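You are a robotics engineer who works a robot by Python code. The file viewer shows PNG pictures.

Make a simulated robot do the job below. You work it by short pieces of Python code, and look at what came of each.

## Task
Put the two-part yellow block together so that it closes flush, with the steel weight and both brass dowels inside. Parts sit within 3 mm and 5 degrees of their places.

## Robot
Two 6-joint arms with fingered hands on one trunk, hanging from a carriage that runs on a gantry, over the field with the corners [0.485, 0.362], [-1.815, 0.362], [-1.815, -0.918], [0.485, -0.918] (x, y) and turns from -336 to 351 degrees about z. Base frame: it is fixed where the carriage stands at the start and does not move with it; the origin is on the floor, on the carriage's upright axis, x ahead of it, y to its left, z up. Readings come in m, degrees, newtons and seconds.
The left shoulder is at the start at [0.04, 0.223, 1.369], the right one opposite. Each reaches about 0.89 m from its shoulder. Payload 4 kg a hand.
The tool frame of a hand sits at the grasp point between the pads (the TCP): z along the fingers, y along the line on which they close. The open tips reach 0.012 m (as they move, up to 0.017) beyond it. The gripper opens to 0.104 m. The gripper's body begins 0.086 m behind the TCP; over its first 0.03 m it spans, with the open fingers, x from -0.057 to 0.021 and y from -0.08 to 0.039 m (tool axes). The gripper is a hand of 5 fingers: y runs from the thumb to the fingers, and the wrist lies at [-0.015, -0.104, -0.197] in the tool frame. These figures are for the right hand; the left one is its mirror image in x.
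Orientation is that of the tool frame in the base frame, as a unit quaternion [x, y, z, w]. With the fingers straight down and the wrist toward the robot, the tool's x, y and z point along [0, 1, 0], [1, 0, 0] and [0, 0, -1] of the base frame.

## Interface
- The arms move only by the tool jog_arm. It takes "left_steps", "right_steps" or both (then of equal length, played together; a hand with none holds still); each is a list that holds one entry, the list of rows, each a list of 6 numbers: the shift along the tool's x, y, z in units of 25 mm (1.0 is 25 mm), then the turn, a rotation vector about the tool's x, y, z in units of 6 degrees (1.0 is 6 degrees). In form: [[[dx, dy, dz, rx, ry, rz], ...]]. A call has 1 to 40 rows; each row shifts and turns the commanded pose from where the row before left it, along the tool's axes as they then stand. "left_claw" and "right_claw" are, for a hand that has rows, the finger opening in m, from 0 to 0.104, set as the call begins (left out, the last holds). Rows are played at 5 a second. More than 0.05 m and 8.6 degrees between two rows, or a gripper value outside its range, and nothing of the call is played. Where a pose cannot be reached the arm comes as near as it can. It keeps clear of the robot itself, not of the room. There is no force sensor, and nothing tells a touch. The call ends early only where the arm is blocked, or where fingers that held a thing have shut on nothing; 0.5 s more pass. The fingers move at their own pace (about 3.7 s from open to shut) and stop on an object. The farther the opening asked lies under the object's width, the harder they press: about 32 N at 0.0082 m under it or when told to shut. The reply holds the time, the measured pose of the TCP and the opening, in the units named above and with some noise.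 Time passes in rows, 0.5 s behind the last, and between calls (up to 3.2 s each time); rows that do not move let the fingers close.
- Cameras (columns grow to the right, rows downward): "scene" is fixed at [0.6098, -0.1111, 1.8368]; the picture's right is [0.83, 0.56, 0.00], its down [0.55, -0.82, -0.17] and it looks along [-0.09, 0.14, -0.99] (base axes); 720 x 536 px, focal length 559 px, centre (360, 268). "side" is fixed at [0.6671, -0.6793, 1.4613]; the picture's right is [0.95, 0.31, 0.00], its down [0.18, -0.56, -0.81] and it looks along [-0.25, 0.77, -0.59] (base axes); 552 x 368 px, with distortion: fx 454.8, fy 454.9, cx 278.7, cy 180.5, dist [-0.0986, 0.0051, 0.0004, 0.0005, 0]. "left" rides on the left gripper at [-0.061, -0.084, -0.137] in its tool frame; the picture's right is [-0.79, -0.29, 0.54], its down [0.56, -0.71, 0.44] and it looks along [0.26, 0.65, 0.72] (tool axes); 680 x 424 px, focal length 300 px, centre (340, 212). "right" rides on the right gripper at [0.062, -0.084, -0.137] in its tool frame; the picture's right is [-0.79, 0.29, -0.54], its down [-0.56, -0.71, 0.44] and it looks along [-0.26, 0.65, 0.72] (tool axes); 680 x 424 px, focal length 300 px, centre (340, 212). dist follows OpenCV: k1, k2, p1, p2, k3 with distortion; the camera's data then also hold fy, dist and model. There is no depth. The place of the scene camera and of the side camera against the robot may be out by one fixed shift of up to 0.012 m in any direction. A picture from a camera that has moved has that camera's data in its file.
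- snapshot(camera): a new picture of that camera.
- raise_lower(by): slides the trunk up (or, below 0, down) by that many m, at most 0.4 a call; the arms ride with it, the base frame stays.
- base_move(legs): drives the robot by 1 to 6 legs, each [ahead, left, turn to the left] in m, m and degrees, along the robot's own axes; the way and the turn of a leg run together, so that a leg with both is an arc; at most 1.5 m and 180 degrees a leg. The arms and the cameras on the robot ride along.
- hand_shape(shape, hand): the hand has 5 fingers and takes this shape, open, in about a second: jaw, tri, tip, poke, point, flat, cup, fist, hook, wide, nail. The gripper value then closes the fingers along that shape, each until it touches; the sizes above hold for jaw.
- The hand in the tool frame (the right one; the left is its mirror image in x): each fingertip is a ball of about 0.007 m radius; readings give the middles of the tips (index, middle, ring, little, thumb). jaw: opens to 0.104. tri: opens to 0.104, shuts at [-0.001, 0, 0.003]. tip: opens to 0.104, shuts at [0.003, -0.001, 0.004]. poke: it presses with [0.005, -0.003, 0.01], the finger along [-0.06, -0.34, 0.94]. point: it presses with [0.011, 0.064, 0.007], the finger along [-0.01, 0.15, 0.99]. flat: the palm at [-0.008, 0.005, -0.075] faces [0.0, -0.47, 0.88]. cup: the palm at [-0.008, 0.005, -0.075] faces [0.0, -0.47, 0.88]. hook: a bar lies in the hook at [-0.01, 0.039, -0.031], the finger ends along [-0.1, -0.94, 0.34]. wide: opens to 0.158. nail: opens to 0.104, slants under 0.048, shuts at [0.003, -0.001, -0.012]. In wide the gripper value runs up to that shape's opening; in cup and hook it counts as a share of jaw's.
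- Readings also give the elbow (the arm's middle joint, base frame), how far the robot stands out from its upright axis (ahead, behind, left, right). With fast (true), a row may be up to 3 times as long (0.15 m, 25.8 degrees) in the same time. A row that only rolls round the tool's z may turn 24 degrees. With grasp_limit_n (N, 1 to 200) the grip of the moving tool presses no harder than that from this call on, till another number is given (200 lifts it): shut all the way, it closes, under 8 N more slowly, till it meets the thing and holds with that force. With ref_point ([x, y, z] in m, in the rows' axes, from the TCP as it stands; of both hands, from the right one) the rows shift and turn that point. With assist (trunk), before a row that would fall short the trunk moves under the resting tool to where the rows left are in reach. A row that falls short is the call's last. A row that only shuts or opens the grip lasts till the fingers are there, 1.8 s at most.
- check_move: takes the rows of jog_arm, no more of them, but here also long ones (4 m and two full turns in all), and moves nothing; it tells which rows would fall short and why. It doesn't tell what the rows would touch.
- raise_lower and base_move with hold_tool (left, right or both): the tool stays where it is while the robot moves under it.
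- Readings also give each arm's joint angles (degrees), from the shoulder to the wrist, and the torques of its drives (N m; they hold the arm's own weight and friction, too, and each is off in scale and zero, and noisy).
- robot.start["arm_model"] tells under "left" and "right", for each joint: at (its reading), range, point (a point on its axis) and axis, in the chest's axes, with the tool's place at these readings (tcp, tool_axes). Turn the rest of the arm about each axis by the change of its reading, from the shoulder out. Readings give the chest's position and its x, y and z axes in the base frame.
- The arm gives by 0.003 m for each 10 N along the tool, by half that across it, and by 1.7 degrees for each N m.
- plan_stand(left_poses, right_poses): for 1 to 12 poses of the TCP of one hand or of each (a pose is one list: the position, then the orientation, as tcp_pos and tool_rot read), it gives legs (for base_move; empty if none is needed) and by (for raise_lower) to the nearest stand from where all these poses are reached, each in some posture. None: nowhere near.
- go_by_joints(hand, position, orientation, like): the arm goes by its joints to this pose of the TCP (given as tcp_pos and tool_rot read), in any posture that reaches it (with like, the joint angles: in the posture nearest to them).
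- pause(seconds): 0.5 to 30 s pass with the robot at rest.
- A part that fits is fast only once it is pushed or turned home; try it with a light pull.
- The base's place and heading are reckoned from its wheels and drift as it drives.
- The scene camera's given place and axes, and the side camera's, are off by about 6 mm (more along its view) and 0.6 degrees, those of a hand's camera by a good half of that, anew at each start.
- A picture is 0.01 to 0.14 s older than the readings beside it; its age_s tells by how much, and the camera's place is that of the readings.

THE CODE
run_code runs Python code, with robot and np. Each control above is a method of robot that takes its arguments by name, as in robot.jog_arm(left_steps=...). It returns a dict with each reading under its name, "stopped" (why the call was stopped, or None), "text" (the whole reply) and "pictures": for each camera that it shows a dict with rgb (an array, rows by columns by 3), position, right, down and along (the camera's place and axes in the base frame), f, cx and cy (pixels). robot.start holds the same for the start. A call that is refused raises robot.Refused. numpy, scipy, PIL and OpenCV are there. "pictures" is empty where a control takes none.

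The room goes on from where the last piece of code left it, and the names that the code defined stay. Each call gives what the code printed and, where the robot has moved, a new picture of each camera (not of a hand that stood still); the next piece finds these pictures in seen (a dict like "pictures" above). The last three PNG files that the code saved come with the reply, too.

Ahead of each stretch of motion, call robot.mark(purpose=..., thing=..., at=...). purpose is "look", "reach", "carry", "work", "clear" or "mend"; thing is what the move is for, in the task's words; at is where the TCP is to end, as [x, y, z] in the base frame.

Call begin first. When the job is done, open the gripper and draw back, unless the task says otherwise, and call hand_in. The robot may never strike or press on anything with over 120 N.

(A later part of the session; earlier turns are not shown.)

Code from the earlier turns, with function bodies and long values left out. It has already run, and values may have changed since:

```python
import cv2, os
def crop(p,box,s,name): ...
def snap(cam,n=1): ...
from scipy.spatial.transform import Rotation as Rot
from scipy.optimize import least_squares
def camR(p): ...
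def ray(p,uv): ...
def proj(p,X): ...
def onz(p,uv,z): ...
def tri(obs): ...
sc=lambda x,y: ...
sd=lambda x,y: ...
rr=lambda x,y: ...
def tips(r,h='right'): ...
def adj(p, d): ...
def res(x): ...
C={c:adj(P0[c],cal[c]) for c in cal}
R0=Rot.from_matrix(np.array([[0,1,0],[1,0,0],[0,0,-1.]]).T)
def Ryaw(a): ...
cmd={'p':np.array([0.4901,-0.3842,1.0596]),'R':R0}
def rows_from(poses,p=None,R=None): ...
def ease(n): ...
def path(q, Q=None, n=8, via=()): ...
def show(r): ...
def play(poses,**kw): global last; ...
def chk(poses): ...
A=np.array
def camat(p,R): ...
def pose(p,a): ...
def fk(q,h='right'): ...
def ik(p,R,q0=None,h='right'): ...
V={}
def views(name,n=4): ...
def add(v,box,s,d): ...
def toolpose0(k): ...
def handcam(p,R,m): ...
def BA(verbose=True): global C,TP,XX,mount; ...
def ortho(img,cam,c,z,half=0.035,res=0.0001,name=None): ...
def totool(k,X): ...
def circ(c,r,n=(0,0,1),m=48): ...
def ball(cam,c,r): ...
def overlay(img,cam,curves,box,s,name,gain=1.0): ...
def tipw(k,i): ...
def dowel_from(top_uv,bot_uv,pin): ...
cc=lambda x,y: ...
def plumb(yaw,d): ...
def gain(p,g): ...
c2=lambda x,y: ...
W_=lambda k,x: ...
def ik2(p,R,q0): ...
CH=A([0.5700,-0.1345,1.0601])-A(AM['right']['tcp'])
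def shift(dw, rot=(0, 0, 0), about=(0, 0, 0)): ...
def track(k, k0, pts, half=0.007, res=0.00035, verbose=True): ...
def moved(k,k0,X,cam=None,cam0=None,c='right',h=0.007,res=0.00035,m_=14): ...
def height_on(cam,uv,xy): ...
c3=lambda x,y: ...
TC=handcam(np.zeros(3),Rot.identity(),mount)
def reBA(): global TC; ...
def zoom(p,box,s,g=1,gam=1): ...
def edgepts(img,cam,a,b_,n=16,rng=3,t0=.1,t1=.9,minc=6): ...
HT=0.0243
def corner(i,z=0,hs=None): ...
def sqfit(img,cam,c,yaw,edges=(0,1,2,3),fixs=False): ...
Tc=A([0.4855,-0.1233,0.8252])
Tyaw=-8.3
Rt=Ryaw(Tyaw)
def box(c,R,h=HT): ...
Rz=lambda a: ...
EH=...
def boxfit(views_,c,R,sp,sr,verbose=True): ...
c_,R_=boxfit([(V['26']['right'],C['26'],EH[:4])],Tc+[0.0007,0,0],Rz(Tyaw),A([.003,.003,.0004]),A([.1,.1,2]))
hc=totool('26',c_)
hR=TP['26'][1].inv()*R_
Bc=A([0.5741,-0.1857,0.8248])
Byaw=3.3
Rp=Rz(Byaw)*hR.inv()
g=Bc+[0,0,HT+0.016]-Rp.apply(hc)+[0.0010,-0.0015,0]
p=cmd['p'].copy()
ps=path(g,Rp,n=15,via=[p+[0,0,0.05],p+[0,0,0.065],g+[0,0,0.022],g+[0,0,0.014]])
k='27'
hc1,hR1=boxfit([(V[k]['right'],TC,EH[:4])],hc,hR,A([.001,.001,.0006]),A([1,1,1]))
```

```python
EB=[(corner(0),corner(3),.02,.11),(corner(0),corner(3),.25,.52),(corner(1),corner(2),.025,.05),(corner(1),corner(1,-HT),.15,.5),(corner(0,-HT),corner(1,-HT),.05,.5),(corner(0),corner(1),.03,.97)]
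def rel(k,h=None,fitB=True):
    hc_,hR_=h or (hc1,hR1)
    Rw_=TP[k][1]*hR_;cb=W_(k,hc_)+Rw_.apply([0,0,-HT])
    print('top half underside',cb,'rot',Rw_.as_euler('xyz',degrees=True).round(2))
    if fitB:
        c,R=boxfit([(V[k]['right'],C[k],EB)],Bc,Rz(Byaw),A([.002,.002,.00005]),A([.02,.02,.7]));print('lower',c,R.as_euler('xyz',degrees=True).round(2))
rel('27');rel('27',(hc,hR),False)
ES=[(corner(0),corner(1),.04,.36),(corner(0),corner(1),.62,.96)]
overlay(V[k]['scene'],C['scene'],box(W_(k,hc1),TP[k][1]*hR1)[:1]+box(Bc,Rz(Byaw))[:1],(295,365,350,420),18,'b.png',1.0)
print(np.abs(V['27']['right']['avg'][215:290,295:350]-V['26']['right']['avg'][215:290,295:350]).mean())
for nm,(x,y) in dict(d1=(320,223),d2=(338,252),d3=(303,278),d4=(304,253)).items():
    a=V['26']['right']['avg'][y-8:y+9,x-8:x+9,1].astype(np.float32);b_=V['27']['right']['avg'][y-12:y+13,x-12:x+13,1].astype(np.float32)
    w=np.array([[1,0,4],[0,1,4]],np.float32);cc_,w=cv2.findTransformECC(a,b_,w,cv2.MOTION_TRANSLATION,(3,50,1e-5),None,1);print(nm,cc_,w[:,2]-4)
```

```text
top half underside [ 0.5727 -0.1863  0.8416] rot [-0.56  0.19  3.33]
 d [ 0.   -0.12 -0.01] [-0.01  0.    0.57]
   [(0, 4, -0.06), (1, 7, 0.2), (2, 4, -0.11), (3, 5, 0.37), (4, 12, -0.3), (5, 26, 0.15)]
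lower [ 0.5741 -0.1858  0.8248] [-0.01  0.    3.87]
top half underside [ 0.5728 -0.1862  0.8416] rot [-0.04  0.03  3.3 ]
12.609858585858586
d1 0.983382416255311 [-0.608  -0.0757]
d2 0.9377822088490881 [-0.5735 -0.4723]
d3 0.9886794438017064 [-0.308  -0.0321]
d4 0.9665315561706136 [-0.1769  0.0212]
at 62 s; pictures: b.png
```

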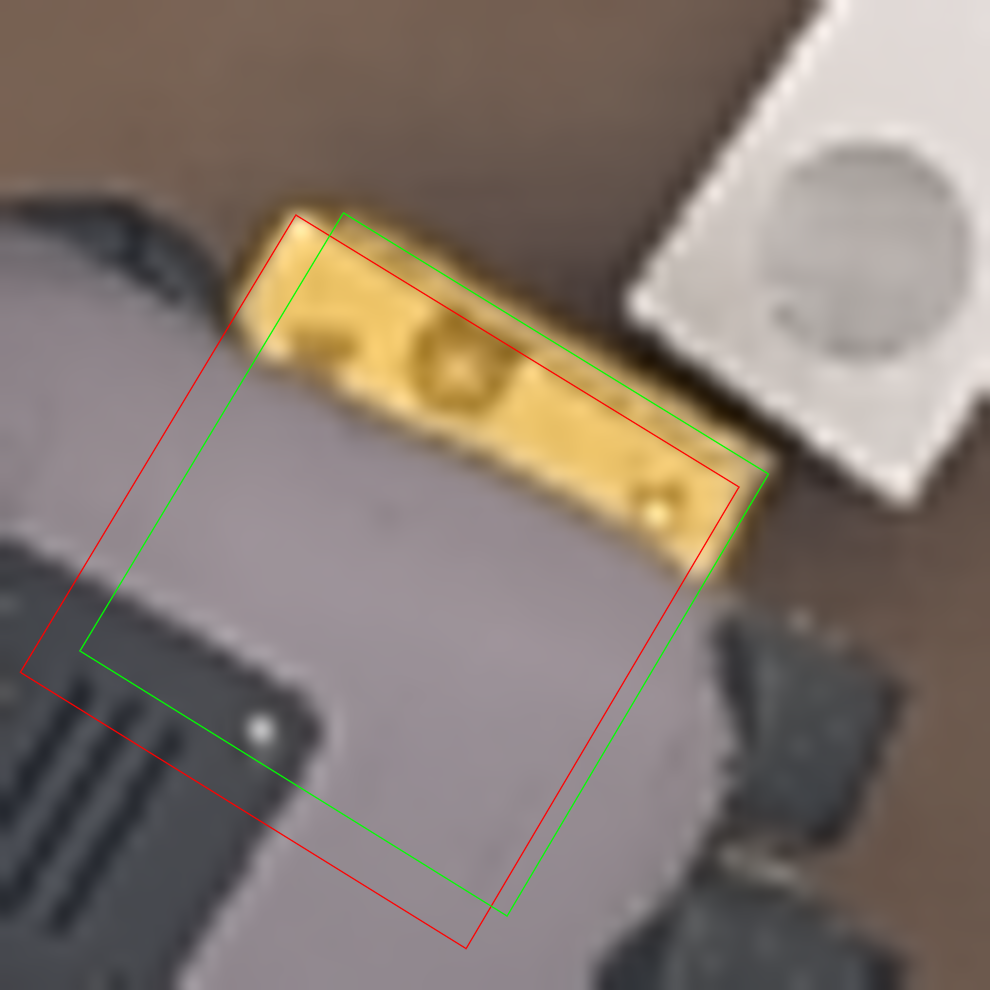

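```python
Byaw=3.5;Bc=A([0.5741,-0.1858,0.8248])
g,Q=shift([0.0008,0.0004,-0.0036],(0.25,0,0.2),hc1+[0,0,HT])
r=play(path(g,Q,n=3))
k='28';v=views(k,10)
PL4=['Ph1','Ph2','Ph3','P1','P2','P3','P4']
track(k,'27',PL4)
hc1,hR1=boxfit([(V[k]['right'],TC,EH[:4])],hc,hR,A([.001,.001,.0006]),A([1,1,1]))
rel(k)
def ov(k):
    overlay(V[k]['right'],C[k],box(W_(k,hc1),TP[k][1]*hR1)+box(Bc,Rz(Byaw))[:3],(225,195,385,360),7,'a.png',1.3)
    crop(gain(V[k]['side'],1.5),(285,275,345,335),16,'b.png')
ov(k)
```

```text
t 62.6 stopped None tcp [0.5724, -0.1857, 0.8548] cmd [ 0.5757 -0.1867  0.8557] rot err [-0.08 -0.35 -0.31] open 0.0426
 tips [[0.0079, 0.0287, 0.0043], [-0.01, 0.0282, 0.0039], [-0.0265, -0.0044, -0.0657], [-0.0437, -0.007, -0.0701], [0.0, -0.0311, 0.0028]]
 q [1.8, 28.1, 0.0, 91.1, 30.9, -55.8, -4.3] tq [10.26, 10.53, -0.9, 6.91, -0.76, 0.8, -0.13] chest [0.0789, 0.2498, 1.3688]
28 pose [ 0.5732 -0.1861  0.8555] -cmd [-0.0025  0.0006 -0.0002] [('Ph1', 0.99, [0.0, -0.0]), ('Ph2', 0.99, [0.1, -0.0]), ('Ph3', 0.99, [0.1, 0.0]), ('P1', 1.0, [-0.1, 0.0]), ('P2', 1.0, [0.0, -0.0]), ('P3', 1.0, [-0.1, 0.1]), ('P4', 0.99, [0.0, 0.0])]
 d [0.14 0.03 0.06] [ 0.16 -0.44 -0.05]
   [(0, 9, 0.01), (1, 9, -0.07), (2, 14, 0.01), (3, 11, -0.01)]
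top half underside [ 0.5734 -0.1863  0.837 ] rot [-0.48  0.14  3.88]
 d [ 0.06  0.04 -0.01] [-0.01  0.    0.46]
   [(0, 3, -0.01), (1, 7, 0.09), (2, 4, -0.1), (3, 5, 0.49), (4, 12, -0.23), (5, 26, 0.13)]
lower [ 0.5742 -0.1858  0.8248] [-0.01  0.    3.96]
at 63 s; pictures: scene, right, side, a.png, b.png
```

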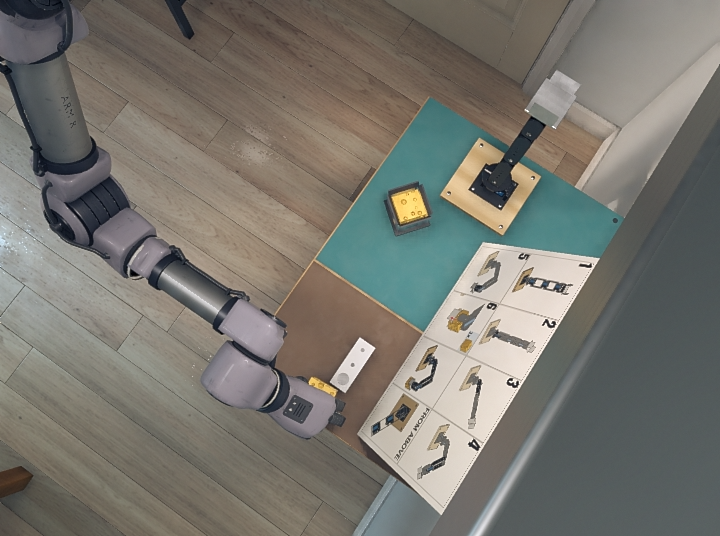

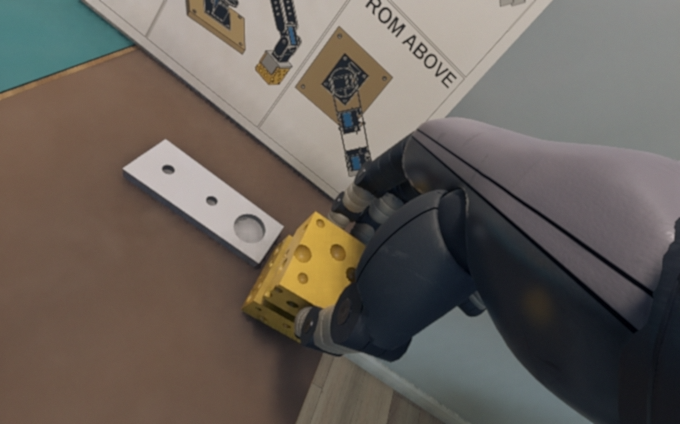

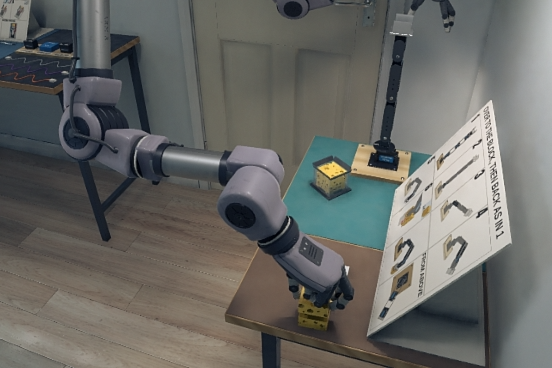

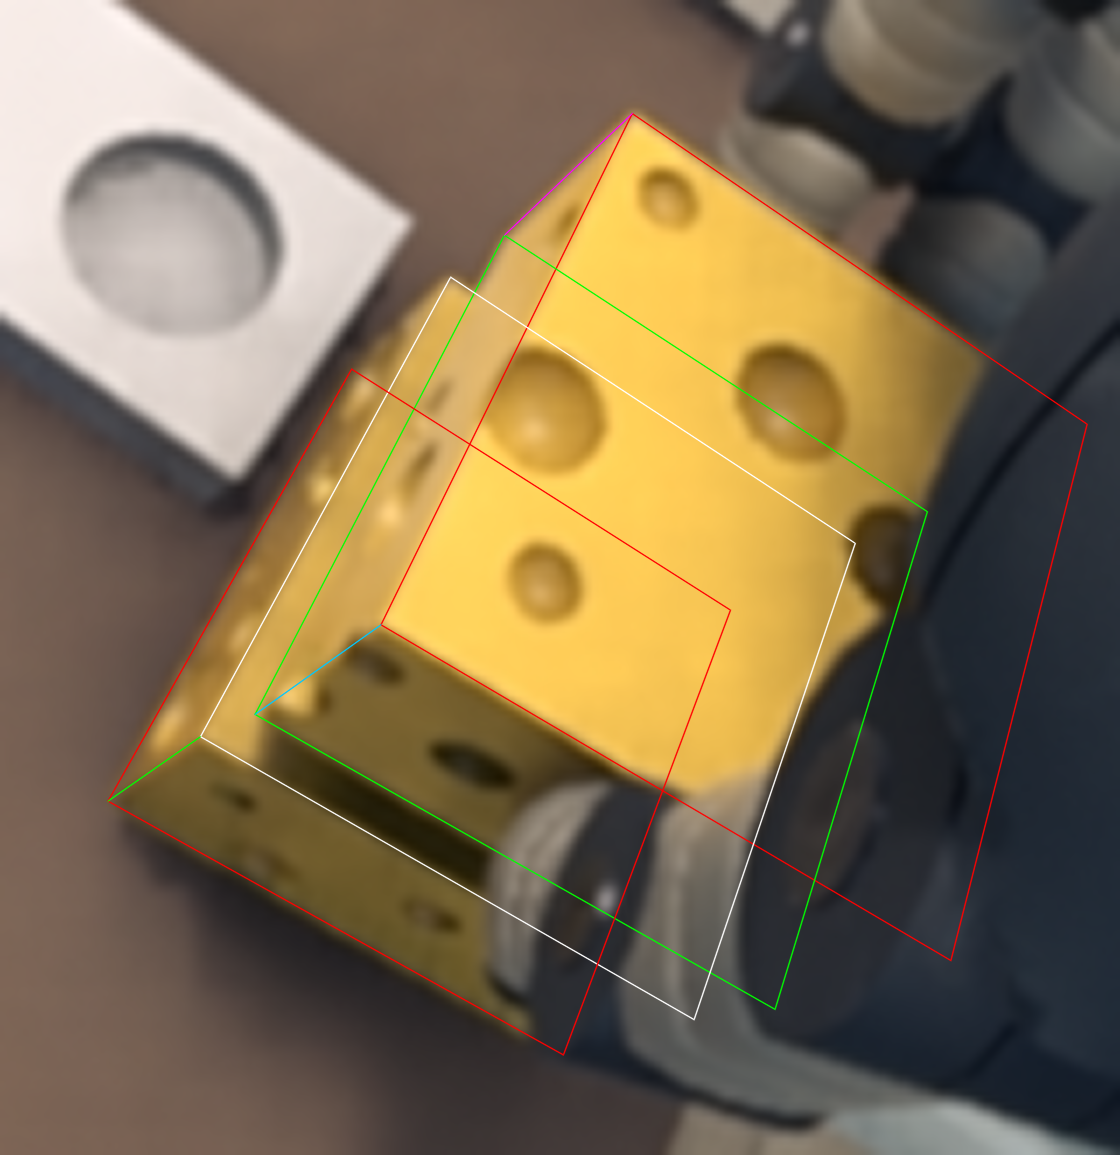

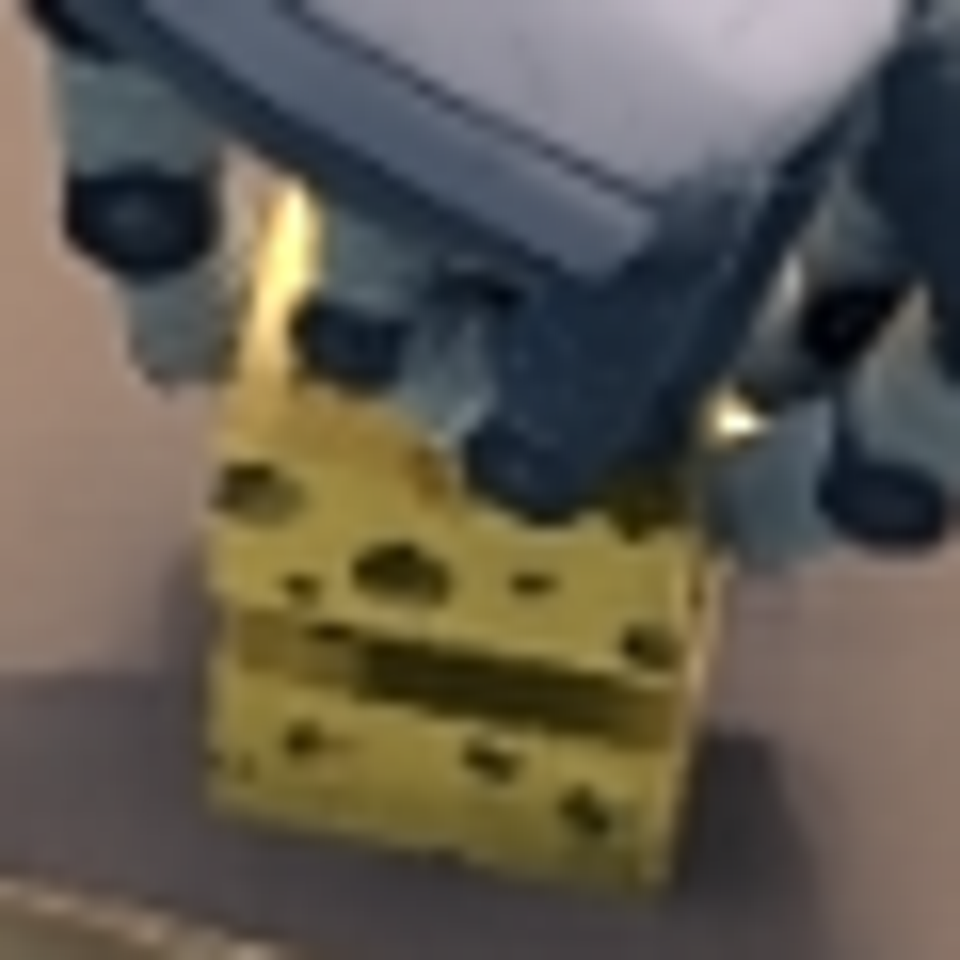

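```python
p=cmd['p'].copy();Q=cmd['R']
robot.mark(purpose='work',thing='upper half of the yellow block',at=(p+[0.0006,0.0004,-0.0122]).tolist())
r=play([(p+d,Q) for d in A([[0.0005,0.0003,-0.0002],[0.0006,0.0004,-0.001],[0.0006,0.0004,-0.0021],[0.0006,0.0004,-0.0032]])])
k='29';v=views(k,8)
track(k,'27',PL4)
hc1,hR1=boxfit([(V[k]['right'],TC,EH[:4])],hc,hR,A([.001,.001,.001]),A([2,2,1]))
rel(k);ov(k)
```

```text
t 63.8 stopped None tcp [0.5745, -0.185, 0.8547] cmd [ 0.5763 -0.1863  0.8525] rot err [-0.16 -0.27 -0.31] open 0.0426
 tips [[0.0077, 0.0278, 0.0044], [-0.01, 0.0282, 0.0039], [-0.0265, -0.0044, -0.0657], [-0.0437, -0.007, -0.0701], [0.0, -0.0311, 0.0028]]
 q [2.2, 27.8, 0.0, 90.7, 30.6, -55.7, -4.6] tq [8.58, 9.55, -1.04, 5.71, -0.52, 0.43, -0.14] chest [0.0791, 0.2497, 1.3689]
29 pose [ 0.5753 -0.1854  0.8544] -cmd [-0.0009  0.001   0.0019] [('Ph1', 0.99, [0.1, 0.0]), ('Ph2', 0.99, [0.1, -0.1]), ('Ph3', 0.99, [0.1, -0.1]), ('P1', 1.0, [-0.1, 0.1]), ('P2', 1.0, [-0.0, -0.0]), ('P3', 1.0, [-0.0, 0.0]), ('P4', 0.99, [-0.0, 0.0])]
 d [-0.09  0.15 -0.28] [ 0.06  1.19 -0.28]
   [(0, 8, 0.02), (1, 9, -0.08), (2, 14, -0.02), (3, 11, -0.03)]
top half underside [ 0.5757 -0.1851  0.8361] rot [ 1.2  -0.06  4.11]
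 d [ 0.13 -0.03 -0.01] [-0.01  0.    0.59]
   [(0, 4, 0.05), (1, 7, 0.09), (2, 4, -0.14), (3, 5, 0.17), (4, 11, -0.35), (5, 24, 0.17)]
lower [ 0.5742 -0.1858  0.8248] [-0.01  0.    4.09]
at 64 s; pictures: scene, side, a.png, b.png
```

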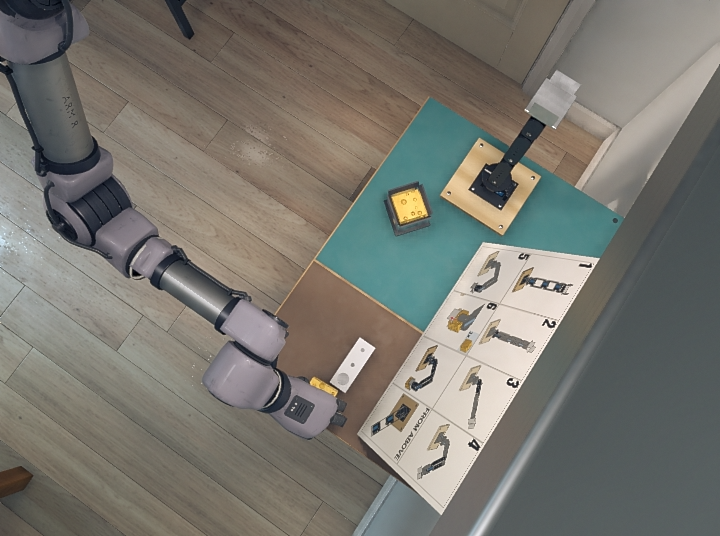

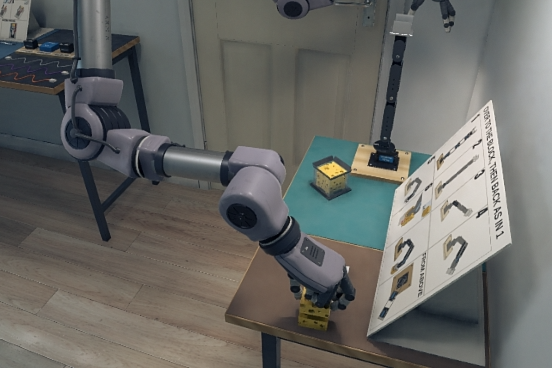

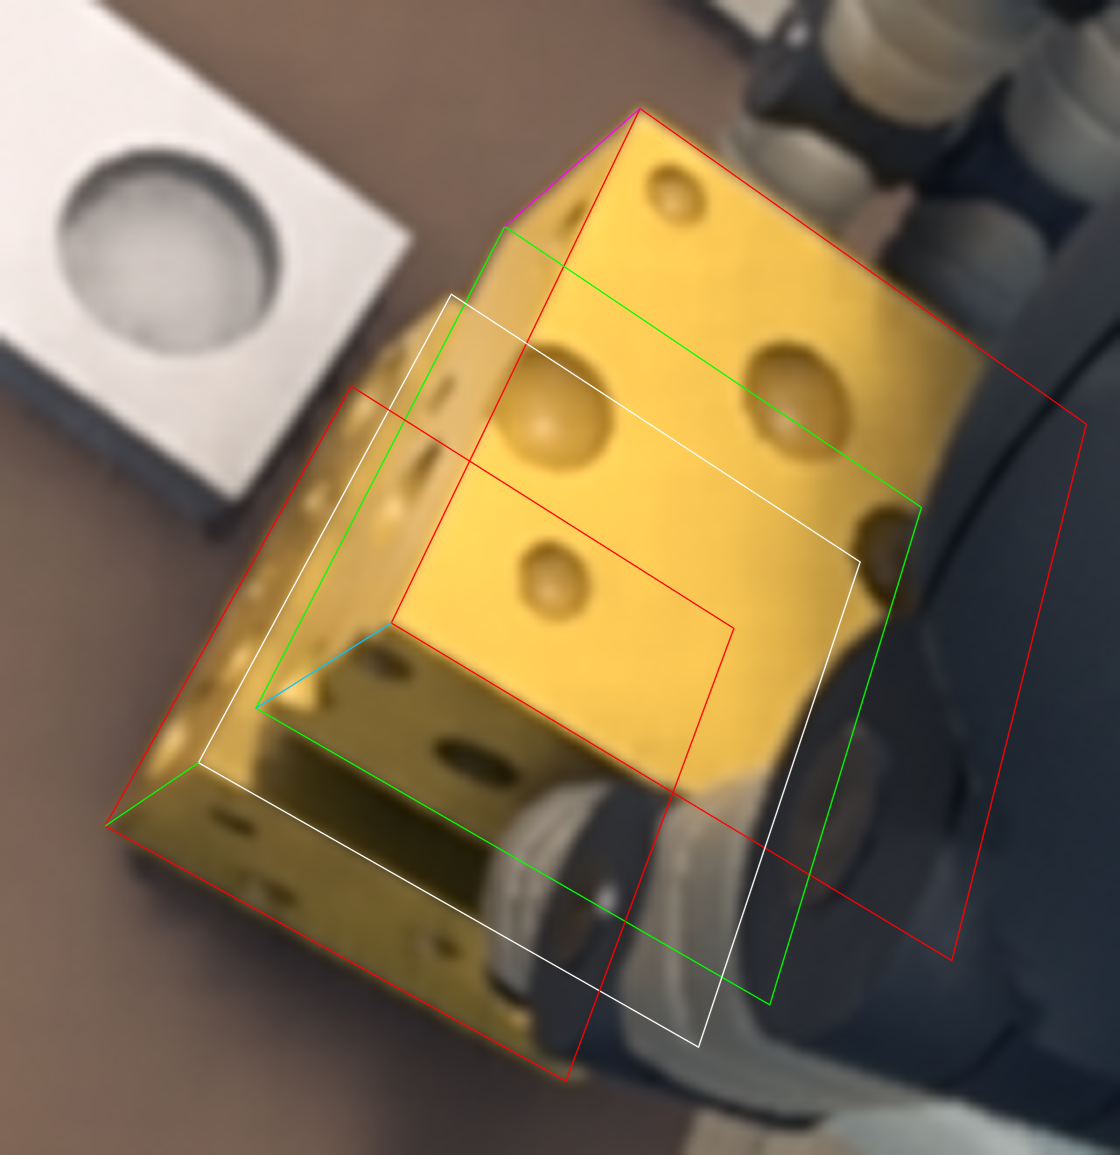

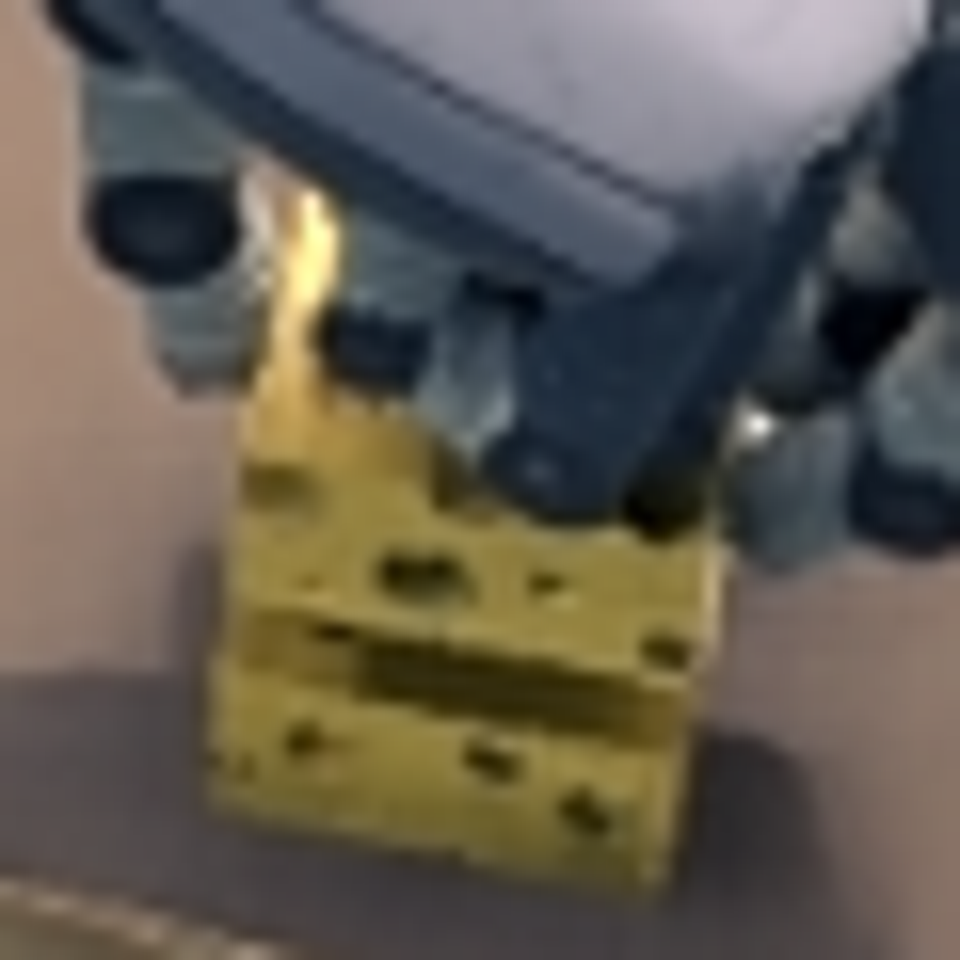

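```python
qp=None
for j in ['3','4','6','7','8','9','10','11','12','14','15','16','17','18','19','21','22','23','24','25','26','27','28','29']:
    q0=V[j]['r']['right_joint angles'];c_=V[j]['cmd']
    qc=ik2(c_['p']-CH,c_['R'],q0);qa=ik2(TP[j][0]-CH,TP[j][1],q0);I=[0,1,3,4,5,6]
    print(j.rjust(2),'dcmd',(qc-qp)[I].round(2) if qp is not None else '', 'vis',(qa-qc)[I].round(2),'enc',(A(q0)-qc)[I].round(2),((TP[j][0]-c_['p'])*1000).round(1),A(V[j]['r']['right_joint torques'])[[0,1,3]]);qp=qc
q0=A(V['29']['r']['right_joint angles'],float)
for i in I:
    d=np.zeros(7);d[i]=.1;print(i,((fk(q0+d)[0]-fk(q0)[0])*1000).round(2))
```

```text
3 dcmd  vis [ 0.13  0.09 -0.04 -0.09 -0.16  0.04] enc [ 0.28  0.11 -0.4   0.12 -0.13 -0.21] [ 0.3 -1.3  1. ] [15.87  9.31  6.78]
 4 dcmd [ 1.02 -1.07 -4.52 -0.08  2.18 -3.03] vis [-0.17  0.16  0.13  0.14 -0.01 -0.08] enc [ 0.06  0.18 -0.28  0.2  -0.02 -0.28] [-1.2 -1.3 -0.3] [15.73  8.09  6.84]
 6 dcmd [-17.57   7.47  22.13  -2.3   14.18  34.09] vis [-0.39 -0.03  0.46 -0.37  0.1   0.25] enc [-0.17  0.01  0.19 -0.2   0.11  0.03] [-1.6  0.6 -0.2] [11.06 10.4   7.07]
 7 dcmd [-0.47 -0.05 -0.5   0.85  2.15 -1.36] vis [-0.36  0.04  0.45 -0.33  0.04  0.27] enc [-0.11  0.06  0.09 -0.15  0.06  0.09] [-1.5  0.1  0.1] [10.78 10.4   6.62]
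 8 dcmd [ 0.29 -0.53 -1.15  0.06  0.48 -0.97] vis [-0.15 -0.09  0.25 -0.35 -0.01  0.2 ] enc [ 0.11 -0.12 -0.07 -0.22 -0.02 -0.03] [-0.5  0.6 -0. ] [11.78 10.33  6.81]
 9 dcmd [ 0.26 -0.42 -1.22  0.24  0.55 -1.07] vis [-0.39  0.2   0.71 -0.28 -0.01  0.47] enc [-0.05  0.2   0.35 -0.16 -0.17  0.24] [-1.1 -0.3  2. ] [10.16  9.4   5.22]
10 dcmd [ 0.26 -0.37 -0.92  0.1   0.37 -0.78] vis [-0.35  0.44  1.28 -0.44 -0.44  1.01] enc [-0.21  0.47  0.98 -0.26 -0.44  0.81] [-0.  -0.7  6.1] [7.15 9.18 3.68]
11 dcmd [-0.48  0.75  1.99 -0.31 -0.86  1.71] vis [-0.42 -0.03  0.59 -0.42  0.06  0.36] enc [-0.13  0.02  0.18 -0.26  0.01  0.2 ] [-1.5  1.   0.3] [11.24 10.37  7.1 ]
12 dcmd [-23.87  -7.69  24.73 -16.54   4.36  12.08] vis [-0.2  -0.24  0.08 -0.4   0.02 -0.08] enc [-0.26 -0.08  0.05 -0.22  0.05  0.02] [-1.5  0.6 -0.9] [5.07 7.29 7.51]
14 dcmd [ 24.64  16.34 -29.64  38.74 -10.71 -35.52] vis [-0.22 -0.1   0.42 -0.61  0.01  0.35] enc [ 0.   -0.22  0.09 -0.46 -0.04  0.04] [-0.7  0.6 -0.3] [10.77 13.34  6.02]
15 dcmd [ 0.02  0.29 -1.26  2.43  0.74 -1.98] vis [-0.2  -0.07  0.53 -0.54  0.09  0.54] enc [ 0.08 -0.11 -0.05 -0.1   0.02 -0.07] [0.  1.  0.6] [10.13 13.15  5.21]
16 dcmd [-0.3   0.13  0.11  0.22  0.18 -0.1 ] vis [-0.48  0.12  0.58 -0.12  0.32  0.28] enc [-0.12  0.06  0.04  0.08  0.15 -0.17] [-1.3  0.4  0.1] [10.63 12.49  5.99]
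17 dcmd [ 0.61 -0.83 -1.69 -0.09  0.1  -1.46] vis [-0.58  0.2   0.77 -0.08  0.33  0.42] enc [-0.23  0.19  0.23  0.17  0.15 -0.01] [-1.6  0.4  0.7] [10.99 12.61  5.64]
18 dcmd [-0.88  1.21  2.6   0.05 -0.16  2.29] vis [-0.52  0.19  0.7  -0.16  0.3   0.45] enc [-0.25  0.18  0.24  0.02  0.11 -0.  ] [-1.4  0.3  0.7] [11.18 12.86  5.44]
19 dcmd [-21.75 -42.75  27.61 -94.58   4.07  79.18] vis [ 0.25 -0.41 -0.18 -0.32 -0.24 -0.27] enc [ 0.2  -0.37 -0.07 -0.2  -0.35 -0.18] [ 0.7  1.9 -0.3] [4.92 0.84 8.12]
21 dcmd [ 17.31  23.98 -15.51  23.34  -2.02   0.84] vis [-0.22 -0.25  0.51 -0.32 -0.35 -0.16] enc [-0.11 -0.15  0.34 -0.35 -0.24 -0.02] [-1.3  2.3  0.6] [10.31  7.93  7.68]
22 dcmd [ 0.13 -0.09 -0.85 -0.01  0.72 -0.14] vis [-0.14 -0.23  0.47 -0.39 -0.44 -0.15] enc [-0.04 -0.06  0.28 -0.24 -0.25 -0.08] [-1.   1.8  1. ] [10.08  8.06  7.53]
23 dcmd [ 0.07 -0.32 -0.92 -0.24  0.84 -0.13] vis [-0.18 -0.33  0.29 -0.53 -0.23 -0.13] enc [-0.11 -0.15  0.1  -0.3   0.   -0.05] [-1.3  2.  -0.4] [11.11  7.9   7.46]
24 dcmd [-16.29  -0.64  22.45   2.78  -6.18  -6.53] vis [-0.41  0.01  0.49  0.05  0.02  0.17] enc [-0.22  0.09  0.15  0.11  0.18  0.19] [-1.9  1.6  0.8] [5.96 6.79 7.59]
25 dcmd [ 1.18 -2.61 -8.33 -0.76  7.04 -2.88] vis [-0.48  0.14  0.63  0.38 -0.04 -0.26] enc [-0.21  0.2   0.18  0.38  0.14 -0.04] [-2.3  1.4  1.1] [5.67 6.79 7.75]
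26 dcmd [-0.  0.  0. -0.  0.  0.] vis [-0.25 -0.09  0.32  0.1   0.02 -0.17] enc [-0.31  0.2   0.18  0.38  0.14 -0.04] [-1.2  1.7  0.2] [5.97 6.68 7.53]
27 dcmd [ 15.89  11.12 -11.42  22.98  -3.83 -18.72] vis [-0.5   0.1   0.69 -0.17 -0.13  0.41] enc [-0.39  0.18  0.41 -0.   -0.03  0.29] [-2.3  1.1  0.8] [10.21  9.36  7.26]
28 dcmd [ 0.27 -0.21 -0.83  0.46  0.44 -0.72] vis [-0.52  0.07  0.55 -0.15  0.06 -0.11] enc [-0.36  0.09  0.24  0.04  0.13 -0.19] [-2.5  0.6 -0.2] [10.26 10.53  6.91]
29 dcmd [ 0.2  -0.35 -0.65 -0.13  0.36 -0.39] vis [-0.33  0.08  0.67 -0.12 -0.14 -0.02] enc [-0.16  0.14  0.48 -0.13 -0.12 -0.1 ] [-0.9  1.   1.9] [8.58 9.55 5.71]
0 [0.9 0.  0.8]
1 [-0.01 -0.93  0.37]
3 [0.37 0.33 0.64]
4 [ 0.    0.36 -0.07]
5 [ 0.34 -0.01  0.18]
6 [0.02 0.06 0.02]
at 64 s; pictures: none, as the robot has not moved
```

```python
p=cmd['p'].copy();Q=cmd['R']
r=play([(p+d,Q) for d in A([[-0.0002,-0.0001,0.0007],[-0.0005,-0.0002,0.0007],[-0.0008,-0.0004,0.0007],[-0.0011,-0.0005,0.0006],[-0.0013,-0.0006,0.0005]])])
k='30';v=views(k,8)
track(k,'27',PL4)
hc1,hR1=boxfit([(V[k]['right'],TC,EH[:4])],hc,hR,A([.001,.001,.001]),A([2,2,1]))
rel(k);ov(k);print(moved(k,'28',Bc+Rz(Byaw).apply(corner(0,-HT)),h=.005))
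```

```text
t 64.8 stopped None tcp [0.5743, -0.1847, 0.8545] cmd [ 0.575  -0.1869  0.853 ] rot err [-0.16 -0.27 -0.31] open 0.0426
 tips [[0.0077, 0.0278, 0.0044], [-0.01, 0.0282, 0.0039], [-0.0265, -0.0044, -0.0657], [-0.0437, -0.007, -0.0701], [0.0, -0.0311, 0.0028]]
 q [2.0, 27.9, 0.0, 90.9, 30.7, -55.7, -4.4] tq [8.84, 9.5, -1.11, 5.84, -0.61, 0.44, -0.22] chest [0.0791, 0.2498, 1.3688]
30 pose [ 0.5745 -0.1851  0.8545] -cmd [-0.0005  0.0018  0.0015] [('Ph1', 1.0, [-0.0, -0.0]), ('Ph2', 1.0, [0.0, -0.0]), ('Ph3', 0.99, [0.1, -0.0]), ('P1', 1.0, [-0.1, 0.0]), ('P2', 1.0, [0.0, 0.0]), ('P3', 1.0, [-0.1, 0.0]), ('P4', 0.99, [0.1, -0.0])]
 d [-0.05  0.09 -0.16] [-0.09  0.47 -0.29]
   [(0, 9, -0.01), (1, 9, -0.14), (2, 14, -0.01), (3, 11, 0.0)]
top half underside [ 0.5749 -0.1851  0.8362] rot [ 0.49 -0.24  4.12]
 d [ 0.02  0.07 -0.01] [-0.01  0.    0.48]
   [(0, 4, 0.0), (1, 7, 0.13), (2, 4, -0.28), (3, 5, 0.25), (4, 12, -0.18), (5, 21, 0.18)]
lower [ 0.5741 -0.1857  0.8248] [-0.01  0.    3.98]
[-0.0003 -0.0001  0.964 ]
at 65 s; pictures: scene, side, a.png, b.png
```

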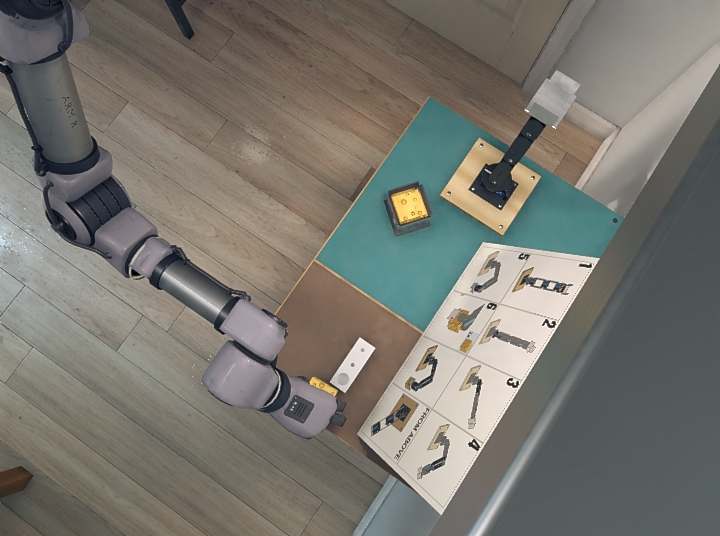

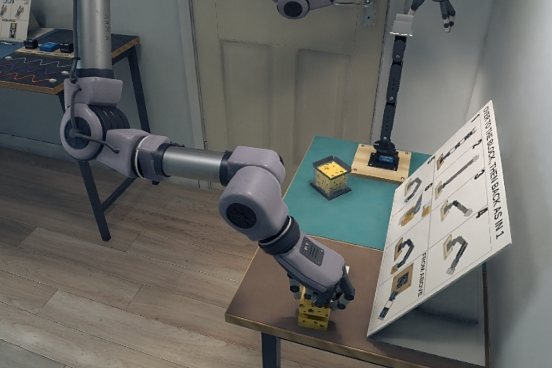

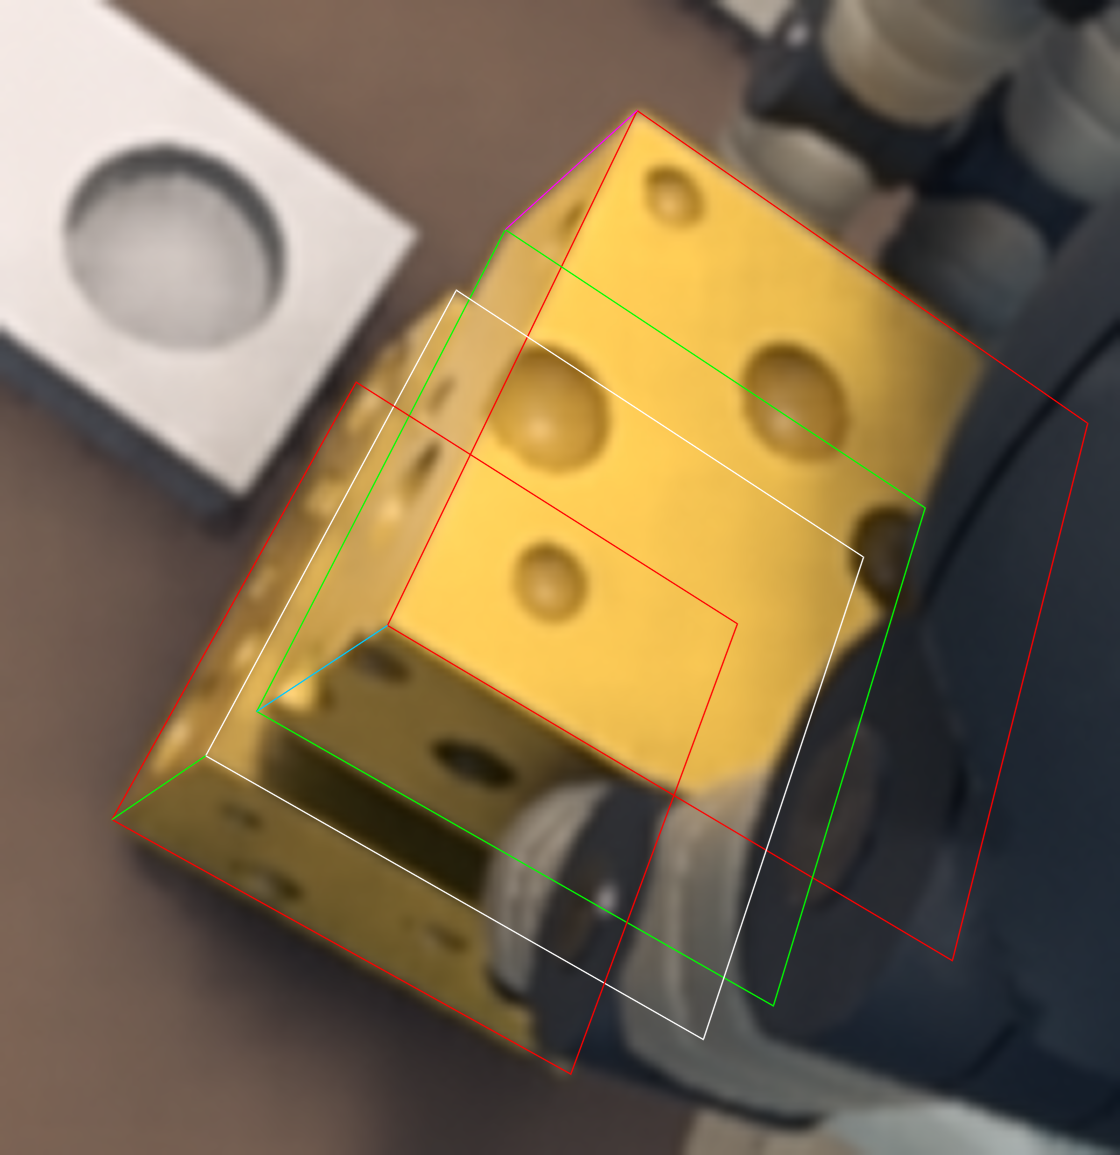

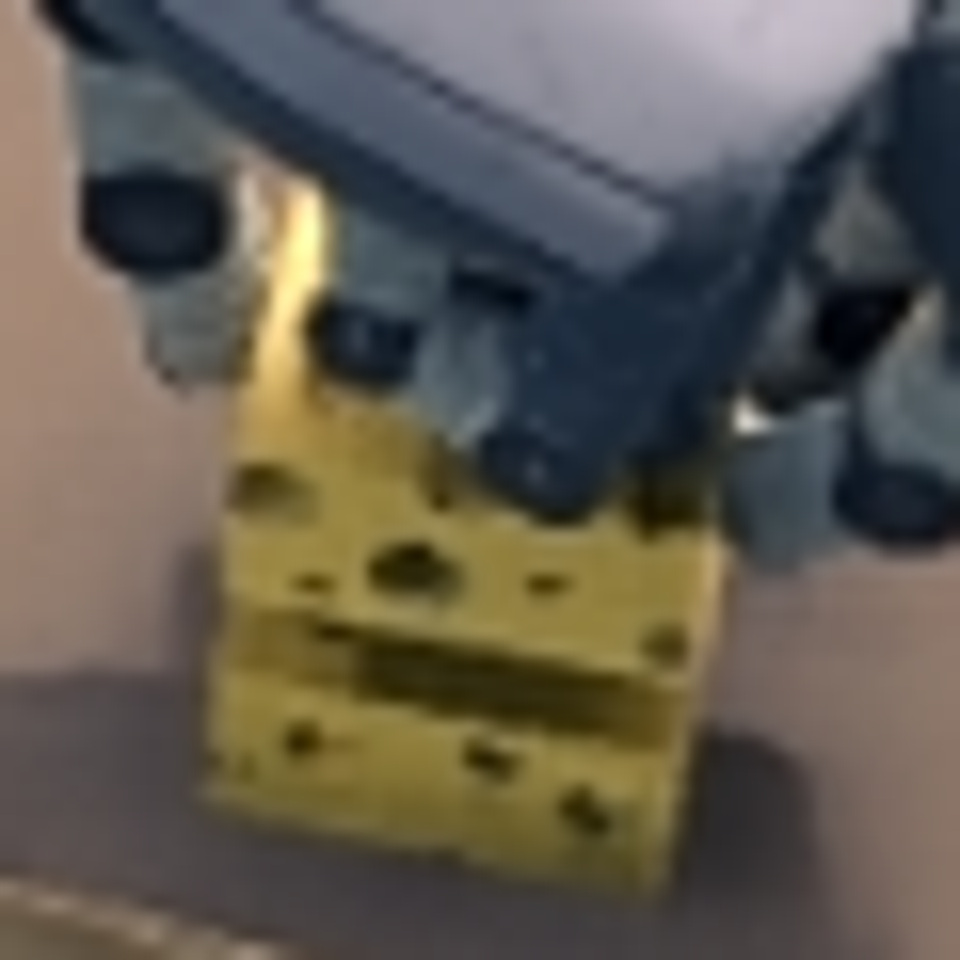

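```python
def meas(k,k0='27'):
    global hc1,hR1
    v=views(k,8);track(k,k0,PL4)
    hc1,hR1=boxfit([(V[k]['right'],TC,EH[:4])],hc,hR,A([.001,.001,.001]),A([2,2,1]))
    rel(k);ov(k)
p=cmd['p'].copy();Q=cmd['R']
r=play([(p+d,Q) for d in A([[-0.0003,-0.0003,0.0002],[-0.0005,-0.0007,0.0002],[-0.0007,-0.0010,0.0001]])])
meas('31')
```

```text
t 65.5 stopped None tcp [0.5734, -0.1857, 0.855] cmd [ 0.5743 -0.1879  0.8531] rot err [-0.17 -0.11 -0.31] open 0.0426
 tips [[0.0077, 0.0278, 0.0044], [-0.01, 0.0282, 0.0039], [-0.0265, -0.0044, -0.0657], [-0.0437, -0.007, -0.0701], [0.0, -0.0311, 0.0028]]
 q [1.7, 28.1, 0.0, 91.1, 30.9, -55.6, -4.3] tq [8.98, 10.17, -1.03, 6.03, -0.68, 0.28, -0.22] chest [0.0791, 0.2498, 1.3688]
31 pose [ 0.5729 -0.1863  0.8545] -cmd [-0.0013  0.0016  0.0014] [('Ph1', 1.0, [-0.0, -0.0]), ('Ph2', 0.99, [0.0, -0.1]), ('Ph3', 0.99, [0.1, 0.0]), ('P1', 1.0, [-0.1, 0.0]), ('P2', 1.0, [-0.0, 0.0]), ('P3', 1.0, [-0.0, 0.0]), ('P4', 0.99, [0.0, -0.0])]
 d [ 0.04  0.15 -0.16] [-0.09  0.54 -0.04]
   [(0, 9, -0.01), (1, 9, -0.06), (2, 14, 0.01), (3, 11, -0.01)]
top half underside [ 0.5734 -0.1862  0.8362] rot [ 0.63 -0.19  3.87]
 d [-0.02 -0.02 -0.01] [-0.01  0.    0.6 ]
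   [(0, 3, 0.08), (1, 7, 0.11), (2, 4, -0.16), (3, 5, 0.6), (4, 11, -0.23), (5, 25, 0.17)]
lower [ 0.5741 -0.1858  0.8248] [-0.01  0.    4.1 ]
at 66 s; pictures: scene, side, a.png, b.png
```

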